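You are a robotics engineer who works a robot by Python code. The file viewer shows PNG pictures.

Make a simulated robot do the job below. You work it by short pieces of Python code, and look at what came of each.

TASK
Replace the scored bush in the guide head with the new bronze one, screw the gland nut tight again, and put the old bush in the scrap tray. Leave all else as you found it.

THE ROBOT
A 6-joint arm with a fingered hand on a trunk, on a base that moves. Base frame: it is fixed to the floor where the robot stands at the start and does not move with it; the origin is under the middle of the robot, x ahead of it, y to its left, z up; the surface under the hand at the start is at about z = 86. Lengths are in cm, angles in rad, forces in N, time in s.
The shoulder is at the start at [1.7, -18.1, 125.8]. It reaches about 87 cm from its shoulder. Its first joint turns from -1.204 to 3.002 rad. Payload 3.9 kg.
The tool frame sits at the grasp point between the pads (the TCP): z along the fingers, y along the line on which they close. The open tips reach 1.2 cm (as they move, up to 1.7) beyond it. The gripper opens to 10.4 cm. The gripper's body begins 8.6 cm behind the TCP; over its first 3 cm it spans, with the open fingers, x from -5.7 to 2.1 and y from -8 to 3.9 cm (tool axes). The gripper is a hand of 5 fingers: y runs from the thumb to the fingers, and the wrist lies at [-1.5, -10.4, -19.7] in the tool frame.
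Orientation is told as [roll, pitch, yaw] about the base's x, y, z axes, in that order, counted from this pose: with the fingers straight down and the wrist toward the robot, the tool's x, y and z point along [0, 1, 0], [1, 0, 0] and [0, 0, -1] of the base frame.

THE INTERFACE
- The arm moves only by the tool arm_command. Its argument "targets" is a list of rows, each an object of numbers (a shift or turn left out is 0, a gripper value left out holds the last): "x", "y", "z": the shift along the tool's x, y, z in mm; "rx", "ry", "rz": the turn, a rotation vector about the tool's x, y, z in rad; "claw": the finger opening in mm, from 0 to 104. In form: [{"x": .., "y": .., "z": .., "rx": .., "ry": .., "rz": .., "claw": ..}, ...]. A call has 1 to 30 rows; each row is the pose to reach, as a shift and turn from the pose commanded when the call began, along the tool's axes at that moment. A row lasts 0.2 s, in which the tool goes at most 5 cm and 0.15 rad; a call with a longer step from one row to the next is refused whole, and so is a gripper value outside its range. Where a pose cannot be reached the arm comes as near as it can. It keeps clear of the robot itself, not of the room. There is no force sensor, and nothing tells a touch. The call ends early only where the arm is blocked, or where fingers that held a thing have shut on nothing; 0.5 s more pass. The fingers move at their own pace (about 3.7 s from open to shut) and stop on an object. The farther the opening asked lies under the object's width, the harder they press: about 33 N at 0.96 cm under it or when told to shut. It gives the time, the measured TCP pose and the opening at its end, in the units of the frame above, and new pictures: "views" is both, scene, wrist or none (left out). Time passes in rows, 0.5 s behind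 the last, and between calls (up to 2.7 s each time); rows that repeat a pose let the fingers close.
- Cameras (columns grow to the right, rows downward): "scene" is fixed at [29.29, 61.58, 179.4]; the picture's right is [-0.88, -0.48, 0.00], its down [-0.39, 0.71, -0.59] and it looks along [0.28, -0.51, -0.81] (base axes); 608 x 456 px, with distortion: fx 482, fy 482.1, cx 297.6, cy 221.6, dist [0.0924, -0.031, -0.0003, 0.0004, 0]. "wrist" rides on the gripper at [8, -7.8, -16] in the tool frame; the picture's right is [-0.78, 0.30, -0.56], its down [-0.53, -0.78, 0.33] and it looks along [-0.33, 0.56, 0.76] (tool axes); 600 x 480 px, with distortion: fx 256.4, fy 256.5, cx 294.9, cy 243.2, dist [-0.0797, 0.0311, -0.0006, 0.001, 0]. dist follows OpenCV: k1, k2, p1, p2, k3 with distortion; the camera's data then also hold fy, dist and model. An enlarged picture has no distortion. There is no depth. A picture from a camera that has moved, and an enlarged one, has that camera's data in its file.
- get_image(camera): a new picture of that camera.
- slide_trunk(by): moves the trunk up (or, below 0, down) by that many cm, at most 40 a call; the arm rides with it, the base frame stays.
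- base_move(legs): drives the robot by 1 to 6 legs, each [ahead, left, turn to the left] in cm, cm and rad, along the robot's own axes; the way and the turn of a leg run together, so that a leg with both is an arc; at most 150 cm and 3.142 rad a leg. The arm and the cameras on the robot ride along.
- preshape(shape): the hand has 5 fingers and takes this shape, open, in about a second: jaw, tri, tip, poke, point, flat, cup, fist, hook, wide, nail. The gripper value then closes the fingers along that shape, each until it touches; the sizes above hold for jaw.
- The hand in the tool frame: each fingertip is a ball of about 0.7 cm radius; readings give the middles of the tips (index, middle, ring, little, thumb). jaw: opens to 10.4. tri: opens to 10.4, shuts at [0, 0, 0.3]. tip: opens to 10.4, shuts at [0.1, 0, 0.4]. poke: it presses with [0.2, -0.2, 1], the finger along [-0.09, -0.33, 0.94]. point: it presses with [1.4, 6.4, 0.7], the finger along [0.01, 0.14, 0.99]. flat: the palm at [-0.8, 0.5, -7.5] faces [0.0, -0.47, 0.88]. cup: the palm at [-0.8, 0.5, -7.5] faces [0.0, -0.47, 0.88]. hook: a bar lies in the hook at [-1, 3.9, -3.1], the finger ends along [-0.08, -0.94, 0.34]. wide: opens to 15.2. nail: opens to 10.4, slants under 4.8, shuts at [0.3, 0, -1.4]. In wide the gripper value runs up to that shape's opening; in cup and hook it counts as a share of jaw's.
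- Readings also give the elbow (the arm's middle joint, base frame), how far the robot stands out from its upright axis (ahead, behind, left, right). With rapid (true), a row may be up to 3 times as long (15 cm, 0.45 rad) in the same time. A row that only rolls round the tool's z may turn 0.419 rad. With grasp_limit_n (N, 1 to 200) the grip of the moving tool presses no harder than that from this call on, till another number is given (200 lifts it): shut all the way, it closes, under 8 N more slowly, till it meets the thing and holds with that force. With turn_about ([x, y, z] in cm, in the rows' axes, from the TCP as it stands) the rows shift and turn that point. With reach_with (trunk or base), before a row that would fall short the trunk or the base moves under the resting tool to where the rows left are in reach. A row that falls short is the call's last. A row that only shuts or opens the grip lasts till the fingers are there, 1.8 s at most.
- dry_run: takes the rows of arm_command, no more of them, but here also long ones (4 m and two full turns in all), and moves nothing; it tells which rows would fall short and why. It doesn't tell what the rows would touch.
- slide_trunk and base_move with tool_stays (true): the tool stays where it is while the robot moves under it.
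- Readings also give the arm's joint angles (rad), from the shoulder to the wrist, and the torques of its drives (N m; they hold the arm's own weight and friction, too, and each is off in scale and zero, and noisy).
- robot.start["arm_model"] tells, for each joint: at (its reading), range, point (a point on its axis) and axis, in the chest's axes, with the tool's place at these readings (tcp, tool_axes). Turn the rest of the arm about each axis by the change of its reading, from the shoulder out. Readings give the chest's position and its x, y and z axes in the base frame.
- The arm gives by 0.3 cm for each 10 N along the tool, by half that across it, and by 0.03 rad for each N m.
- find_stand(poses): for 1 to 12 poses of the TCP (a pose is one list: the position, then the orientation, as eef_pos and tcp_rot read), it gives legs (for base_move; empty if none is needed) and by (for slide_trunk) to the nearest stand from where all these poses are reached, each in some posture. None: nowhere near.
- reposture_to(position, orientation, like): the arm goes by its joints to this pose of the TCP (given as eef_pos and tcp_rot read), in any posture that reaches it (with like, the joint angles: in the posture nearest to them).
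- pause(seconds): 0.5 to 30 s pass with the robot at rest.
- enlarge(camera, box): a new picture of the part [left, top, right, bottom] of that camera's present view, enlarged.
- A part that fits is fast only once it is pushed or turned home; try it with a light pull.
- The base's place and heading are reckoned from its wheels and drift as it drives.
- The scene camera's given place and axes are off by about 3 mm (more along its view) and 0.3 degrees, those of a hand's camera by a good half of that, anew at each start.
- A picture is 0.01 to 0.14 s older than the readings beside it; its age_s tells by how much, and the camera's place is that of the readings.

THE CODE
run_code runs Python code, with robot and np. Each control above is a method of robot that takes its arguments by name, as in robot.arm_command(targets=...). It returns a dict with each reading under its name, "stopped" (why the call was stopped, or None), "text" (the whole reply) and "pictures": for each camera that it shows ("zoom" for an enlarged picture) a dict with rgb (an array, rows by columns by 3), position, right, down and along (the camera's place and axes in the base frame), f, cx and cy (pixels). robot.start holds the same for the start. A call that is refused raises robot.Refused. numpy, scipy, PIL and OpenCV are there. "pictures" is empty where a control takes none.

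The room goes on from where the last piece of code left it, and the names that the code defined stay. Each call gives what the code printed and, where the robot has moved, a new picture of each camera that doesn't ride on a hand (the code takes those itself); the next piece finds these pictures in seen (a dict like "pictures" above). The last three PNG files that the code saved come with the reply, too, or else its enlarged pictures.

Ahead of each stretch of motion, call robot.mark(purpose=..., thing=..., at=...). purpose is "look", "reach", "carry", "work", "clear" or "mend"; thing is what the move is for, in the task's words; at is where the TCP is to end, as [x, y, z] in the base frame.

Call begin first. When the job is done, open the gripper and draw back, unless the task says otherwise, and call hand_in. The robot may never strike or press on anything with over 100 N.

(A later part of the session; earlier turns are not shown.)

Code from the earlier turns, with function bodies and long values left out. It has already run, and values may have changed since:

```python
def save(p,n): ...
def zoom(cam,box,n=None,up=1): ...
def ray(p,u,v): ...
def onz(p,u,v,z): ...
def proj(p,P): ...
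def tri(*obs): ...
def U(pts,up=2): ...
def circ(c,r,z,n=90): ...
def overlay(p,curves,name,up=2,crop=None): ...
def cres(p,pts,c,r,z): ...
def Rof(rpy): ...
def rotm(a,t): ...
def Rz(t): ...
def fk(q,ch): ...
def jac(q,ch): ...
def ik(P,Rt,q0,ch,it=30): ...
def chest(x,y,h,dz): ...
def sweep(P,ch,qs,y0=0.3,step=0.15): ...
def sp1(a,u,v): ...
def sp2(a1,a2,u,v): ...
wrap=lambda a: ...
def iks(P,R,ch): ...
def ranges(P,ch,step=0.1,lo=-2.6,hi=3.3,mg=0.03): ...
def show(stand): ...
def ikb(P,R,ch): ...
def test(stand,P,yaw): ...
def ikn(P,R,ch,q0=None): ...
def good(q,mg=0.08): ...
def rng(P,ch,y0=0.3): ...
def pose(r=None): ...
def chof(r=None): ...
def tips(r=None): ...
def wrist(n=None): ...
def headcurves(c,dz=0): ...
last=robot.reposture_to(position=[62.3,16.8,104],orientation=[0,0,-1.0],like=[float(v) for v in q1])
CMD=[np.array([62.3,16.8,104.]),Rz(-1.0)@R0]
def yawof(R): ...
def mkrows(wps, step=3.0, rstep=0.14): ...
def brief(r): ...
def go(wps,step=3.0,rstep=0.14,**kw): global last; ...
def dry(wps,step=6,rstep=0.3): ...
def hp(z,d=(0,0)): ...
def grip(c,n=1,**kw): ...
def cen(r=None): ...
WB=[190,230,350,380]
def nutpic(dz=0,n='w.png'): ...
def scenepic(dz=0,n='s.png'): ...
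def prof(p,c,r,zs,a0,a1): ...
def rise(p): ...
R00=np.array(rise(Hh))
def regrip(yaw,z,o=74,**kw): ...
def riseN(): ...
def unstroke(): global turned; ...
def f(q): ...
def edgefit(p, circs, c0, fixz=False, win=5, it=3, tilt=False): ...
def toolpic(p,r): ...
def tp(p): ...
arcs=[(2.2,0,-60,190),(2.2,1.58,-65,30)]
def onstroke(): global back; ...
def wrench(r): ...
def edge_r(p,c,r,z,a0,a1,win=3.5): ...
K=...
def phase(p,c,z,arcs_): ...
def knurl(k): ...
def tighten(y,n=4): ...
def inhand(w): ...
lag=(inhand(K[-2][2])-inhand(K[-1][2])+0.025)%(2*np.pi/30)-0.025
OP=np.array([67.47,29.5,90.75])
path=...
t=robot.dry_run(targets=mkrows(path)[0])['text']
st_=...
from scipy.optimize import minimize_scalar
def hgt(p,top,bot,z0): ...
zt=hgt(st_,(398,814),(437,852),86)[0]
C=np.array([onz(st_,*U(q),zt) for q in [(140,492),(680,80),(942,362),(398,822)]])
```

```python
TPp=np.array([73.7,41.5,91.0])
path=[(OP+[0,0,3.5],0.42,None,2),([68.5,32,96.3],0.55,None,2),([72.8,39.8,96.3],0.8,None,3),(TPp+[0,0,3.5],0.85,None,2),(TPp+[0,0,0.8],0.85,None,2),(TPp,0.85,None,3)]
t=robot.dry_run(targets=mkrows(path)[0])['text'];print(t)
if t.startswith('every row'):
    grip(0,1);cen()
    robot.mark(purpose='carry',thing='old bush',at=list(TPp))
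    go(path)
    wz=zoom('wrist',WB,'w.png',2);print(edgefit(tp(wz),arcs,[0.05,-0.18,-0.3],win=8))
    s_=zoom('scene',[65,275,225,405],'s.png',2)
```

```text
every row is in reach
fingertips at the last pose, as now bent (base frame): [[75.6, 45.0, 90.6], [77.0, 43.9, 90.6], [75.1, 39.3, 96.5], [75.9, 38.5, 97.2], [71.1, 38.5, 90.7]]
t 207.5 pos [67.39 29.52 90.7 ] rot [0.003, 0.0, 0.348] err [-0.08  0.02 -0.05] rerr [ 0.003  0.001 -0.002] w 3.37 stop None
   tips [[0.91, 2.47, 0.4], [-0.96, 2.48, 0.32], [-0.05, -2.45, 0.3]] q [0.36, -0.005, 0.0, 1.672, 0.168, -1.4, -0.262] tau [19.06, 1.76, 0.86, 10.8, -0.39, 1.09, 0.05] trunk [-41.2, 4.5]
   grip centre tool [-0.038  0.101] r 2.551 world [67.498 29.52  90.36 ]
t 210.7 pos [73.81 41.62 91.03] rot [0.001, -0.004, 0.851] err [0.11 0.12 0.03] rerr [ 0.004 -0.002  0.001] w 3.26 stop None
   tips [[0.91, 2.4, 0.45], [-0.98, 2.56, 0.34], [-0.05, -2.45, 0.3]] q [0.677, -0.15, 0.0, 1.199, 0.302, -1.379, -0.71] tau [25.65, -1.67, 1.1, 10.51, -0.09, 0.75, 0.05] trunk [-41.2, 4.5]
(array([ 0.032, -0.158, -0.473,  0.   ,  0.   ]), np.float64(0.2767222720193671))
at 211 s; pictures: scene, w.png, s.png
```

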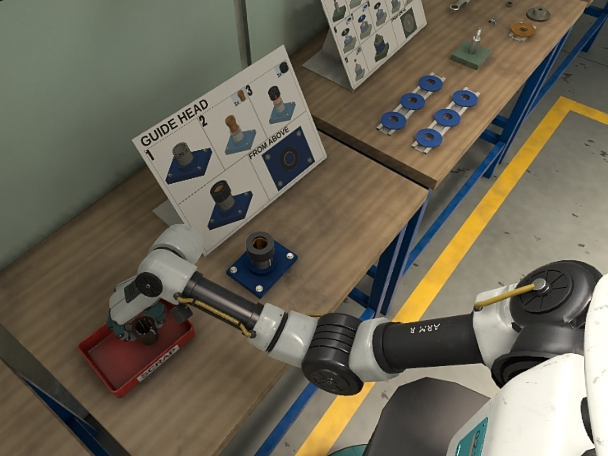

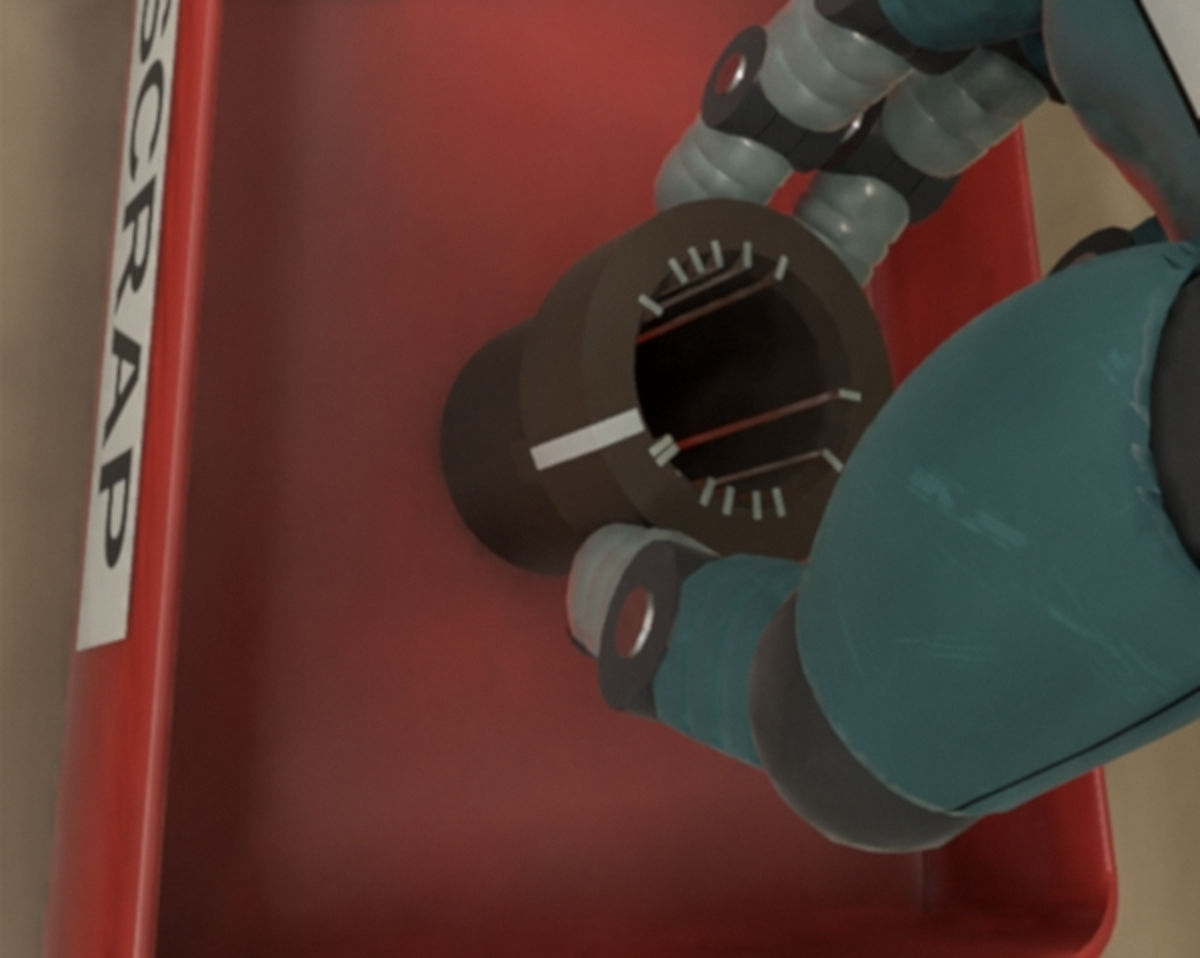

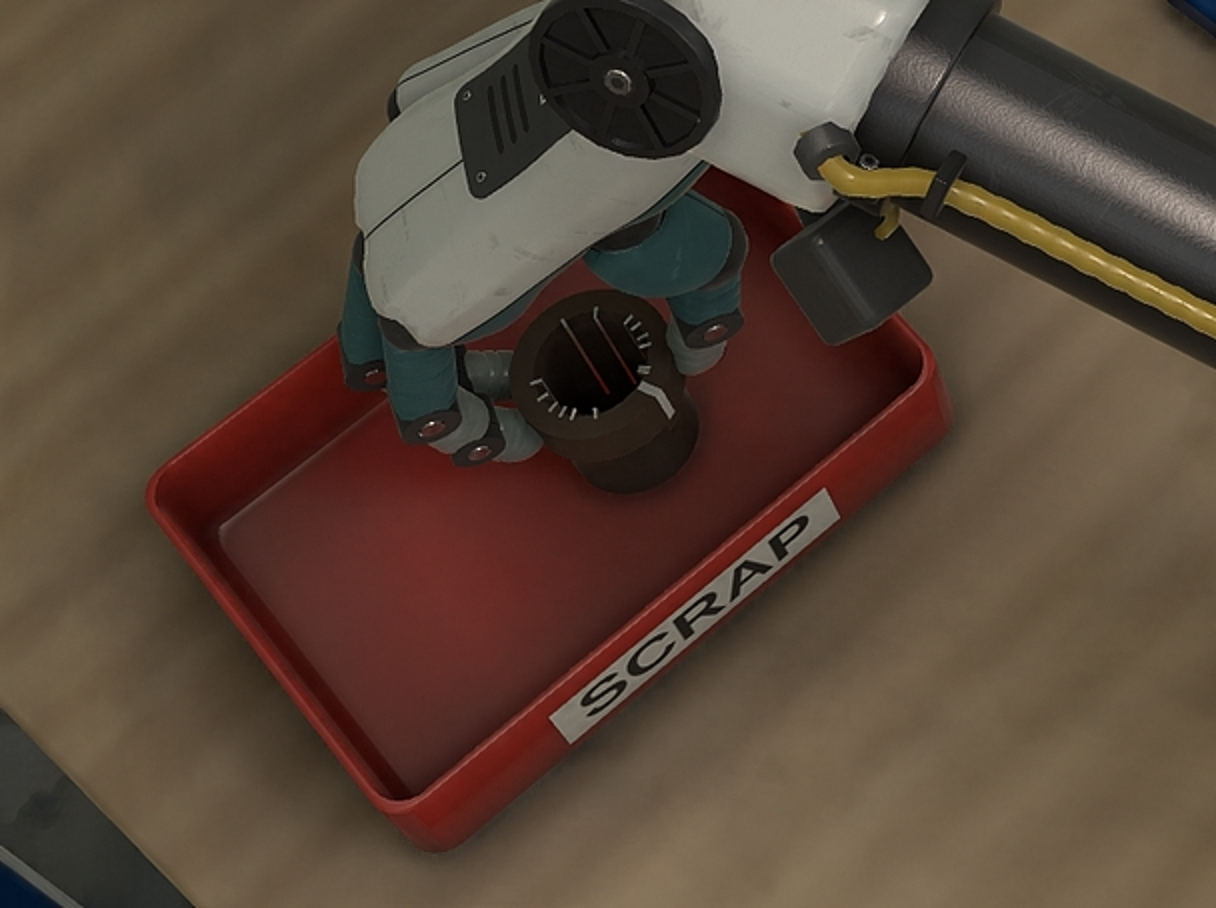

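```python
END=np.array([66,36,106.])
path=[(TPp+[0,0,4],0.85,None,2),(END,0.85,100,5)]
t=robot.dry_run(targets=mkrows(path)[0])['text'];print(t)
sf=scenepic(0,'head.png');print('nut height vs original',np.array(rise(sf))-R00)
robot.mark(purpose='clear',thing='old bush',at=list(END))
grip(62,1)
if t.startswith('every row'): go(path)
wf=wrist('w.png');s_=zoom('scene',[60,200,330,405],'s.png',2)
```

```text
every row is in reach
fingertips at the last pose, as now bent (base frame): [[66.9, 38.4, 105.6], [68.4, 37.2, 105.7], [67.6, 34.1, 112.6], [68.5, 33.2, 113.0], [64.4, 34.1, 105.7]]
nut height vs original [ 0.005 -0.01 ]
t 212.3 pos [73.8  41.67 91.02] rot [0.001, -0.004, 0.851] err [0.1  0.17 0.02] rerr [ 0.004 -0.002  0.001] w 6.22 stop None
   tips [[0.93, 3.75, 0.45], [-0.89, 3.77, 0.39], [-0.06, -3.95, 0.28]] q [0.679, -0.152, 0.0, 1.197, 0.3, -1.377, -0.71] tau [23.94, -2.54, 1.09, 10.99, -0.21, 0.73, 0.06] trunk [-41.2, 4.5]
t 214.2 pos [ 66.09  35.97 106.08] rot [-0.001, -0.004, 0.851] err [ 0.09 -0.03  0.08] rerr [ 0.002 -0.003  0.001] w 9.74 stop None
   tips [[0.85, 5.77, 0.31], [-0.85, 5.63, 0.38], [0.05, -5.85, 0.22]] q [0.641, -0.07, 0.0, 1.826, 0.401, -1.936, -0.518] tau [22.27, -0.44, 1.52, 7.89, -0.06, 0.74, -0.01] trunk [-41.2, 4.5]
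at 214 s; pictures: scene, head.png, w.png, s.png
```

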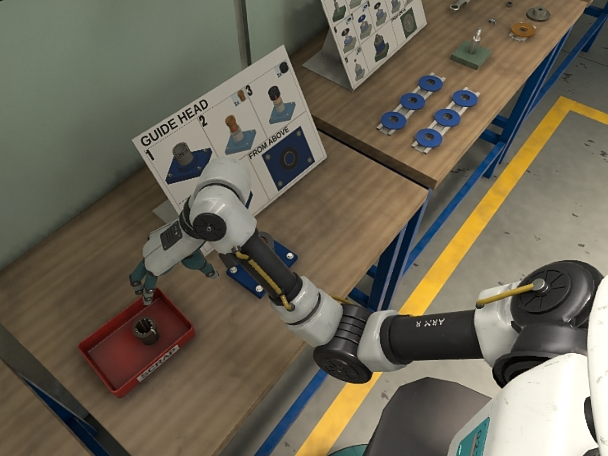

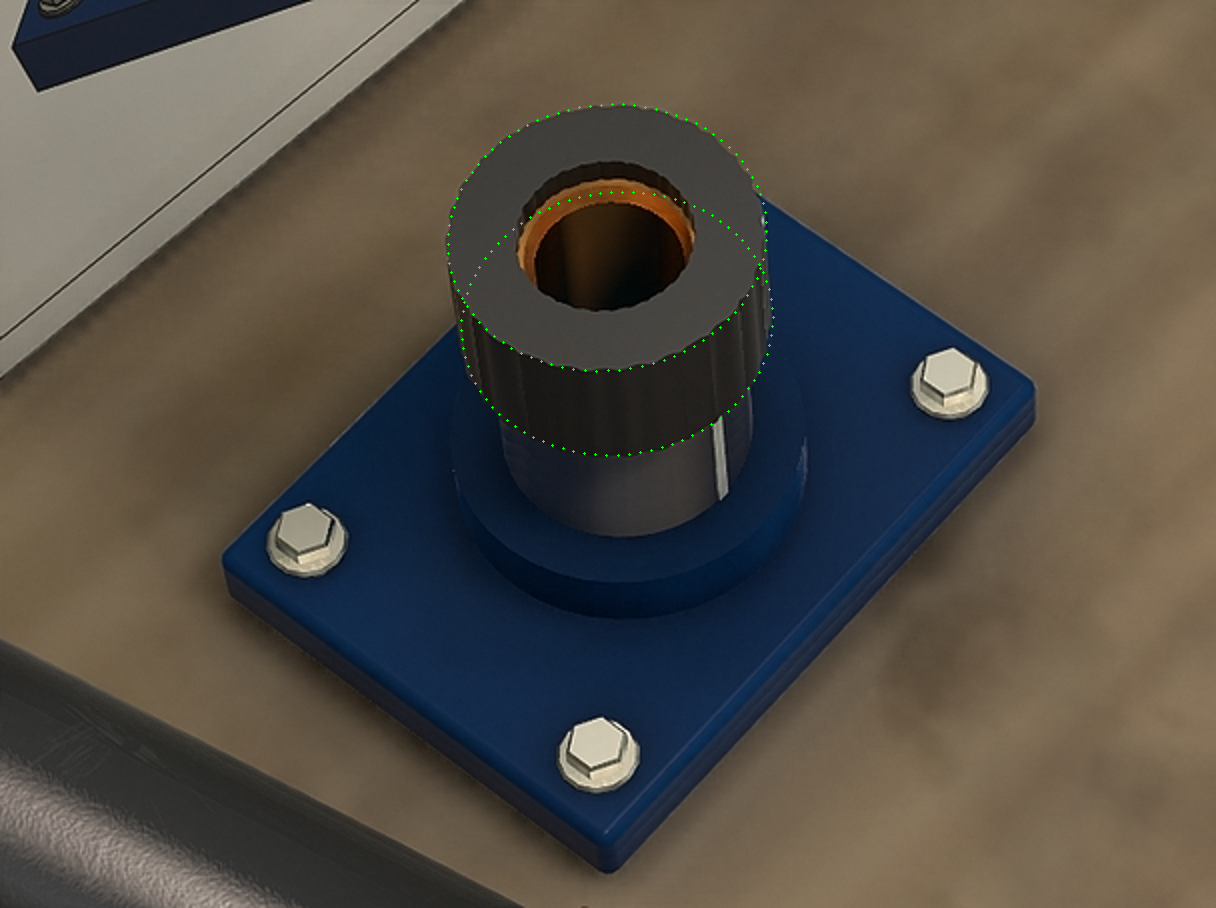

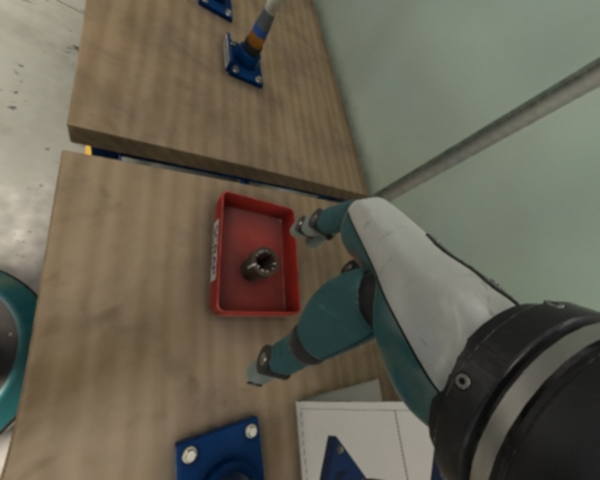

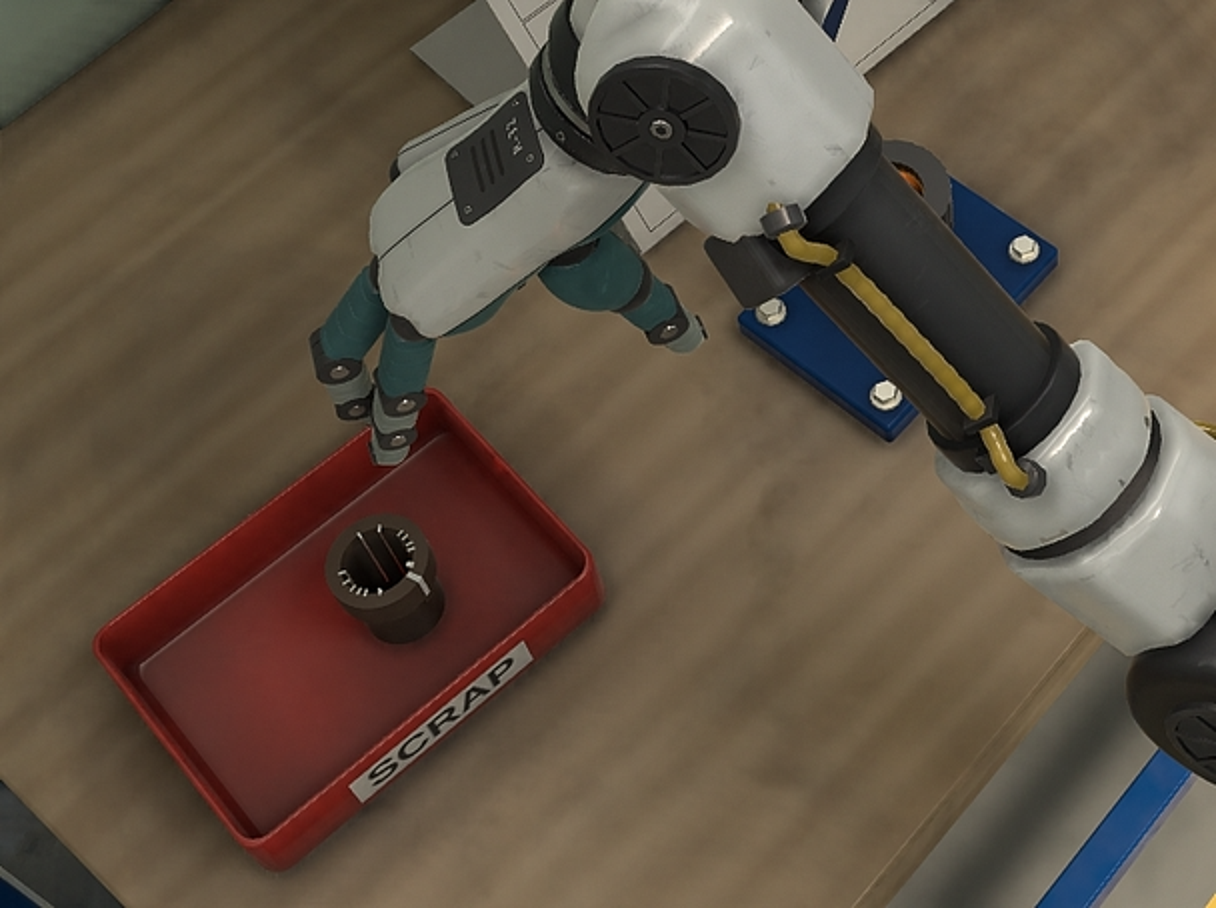

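Request:
hand_in()

```text
Handed in.
```

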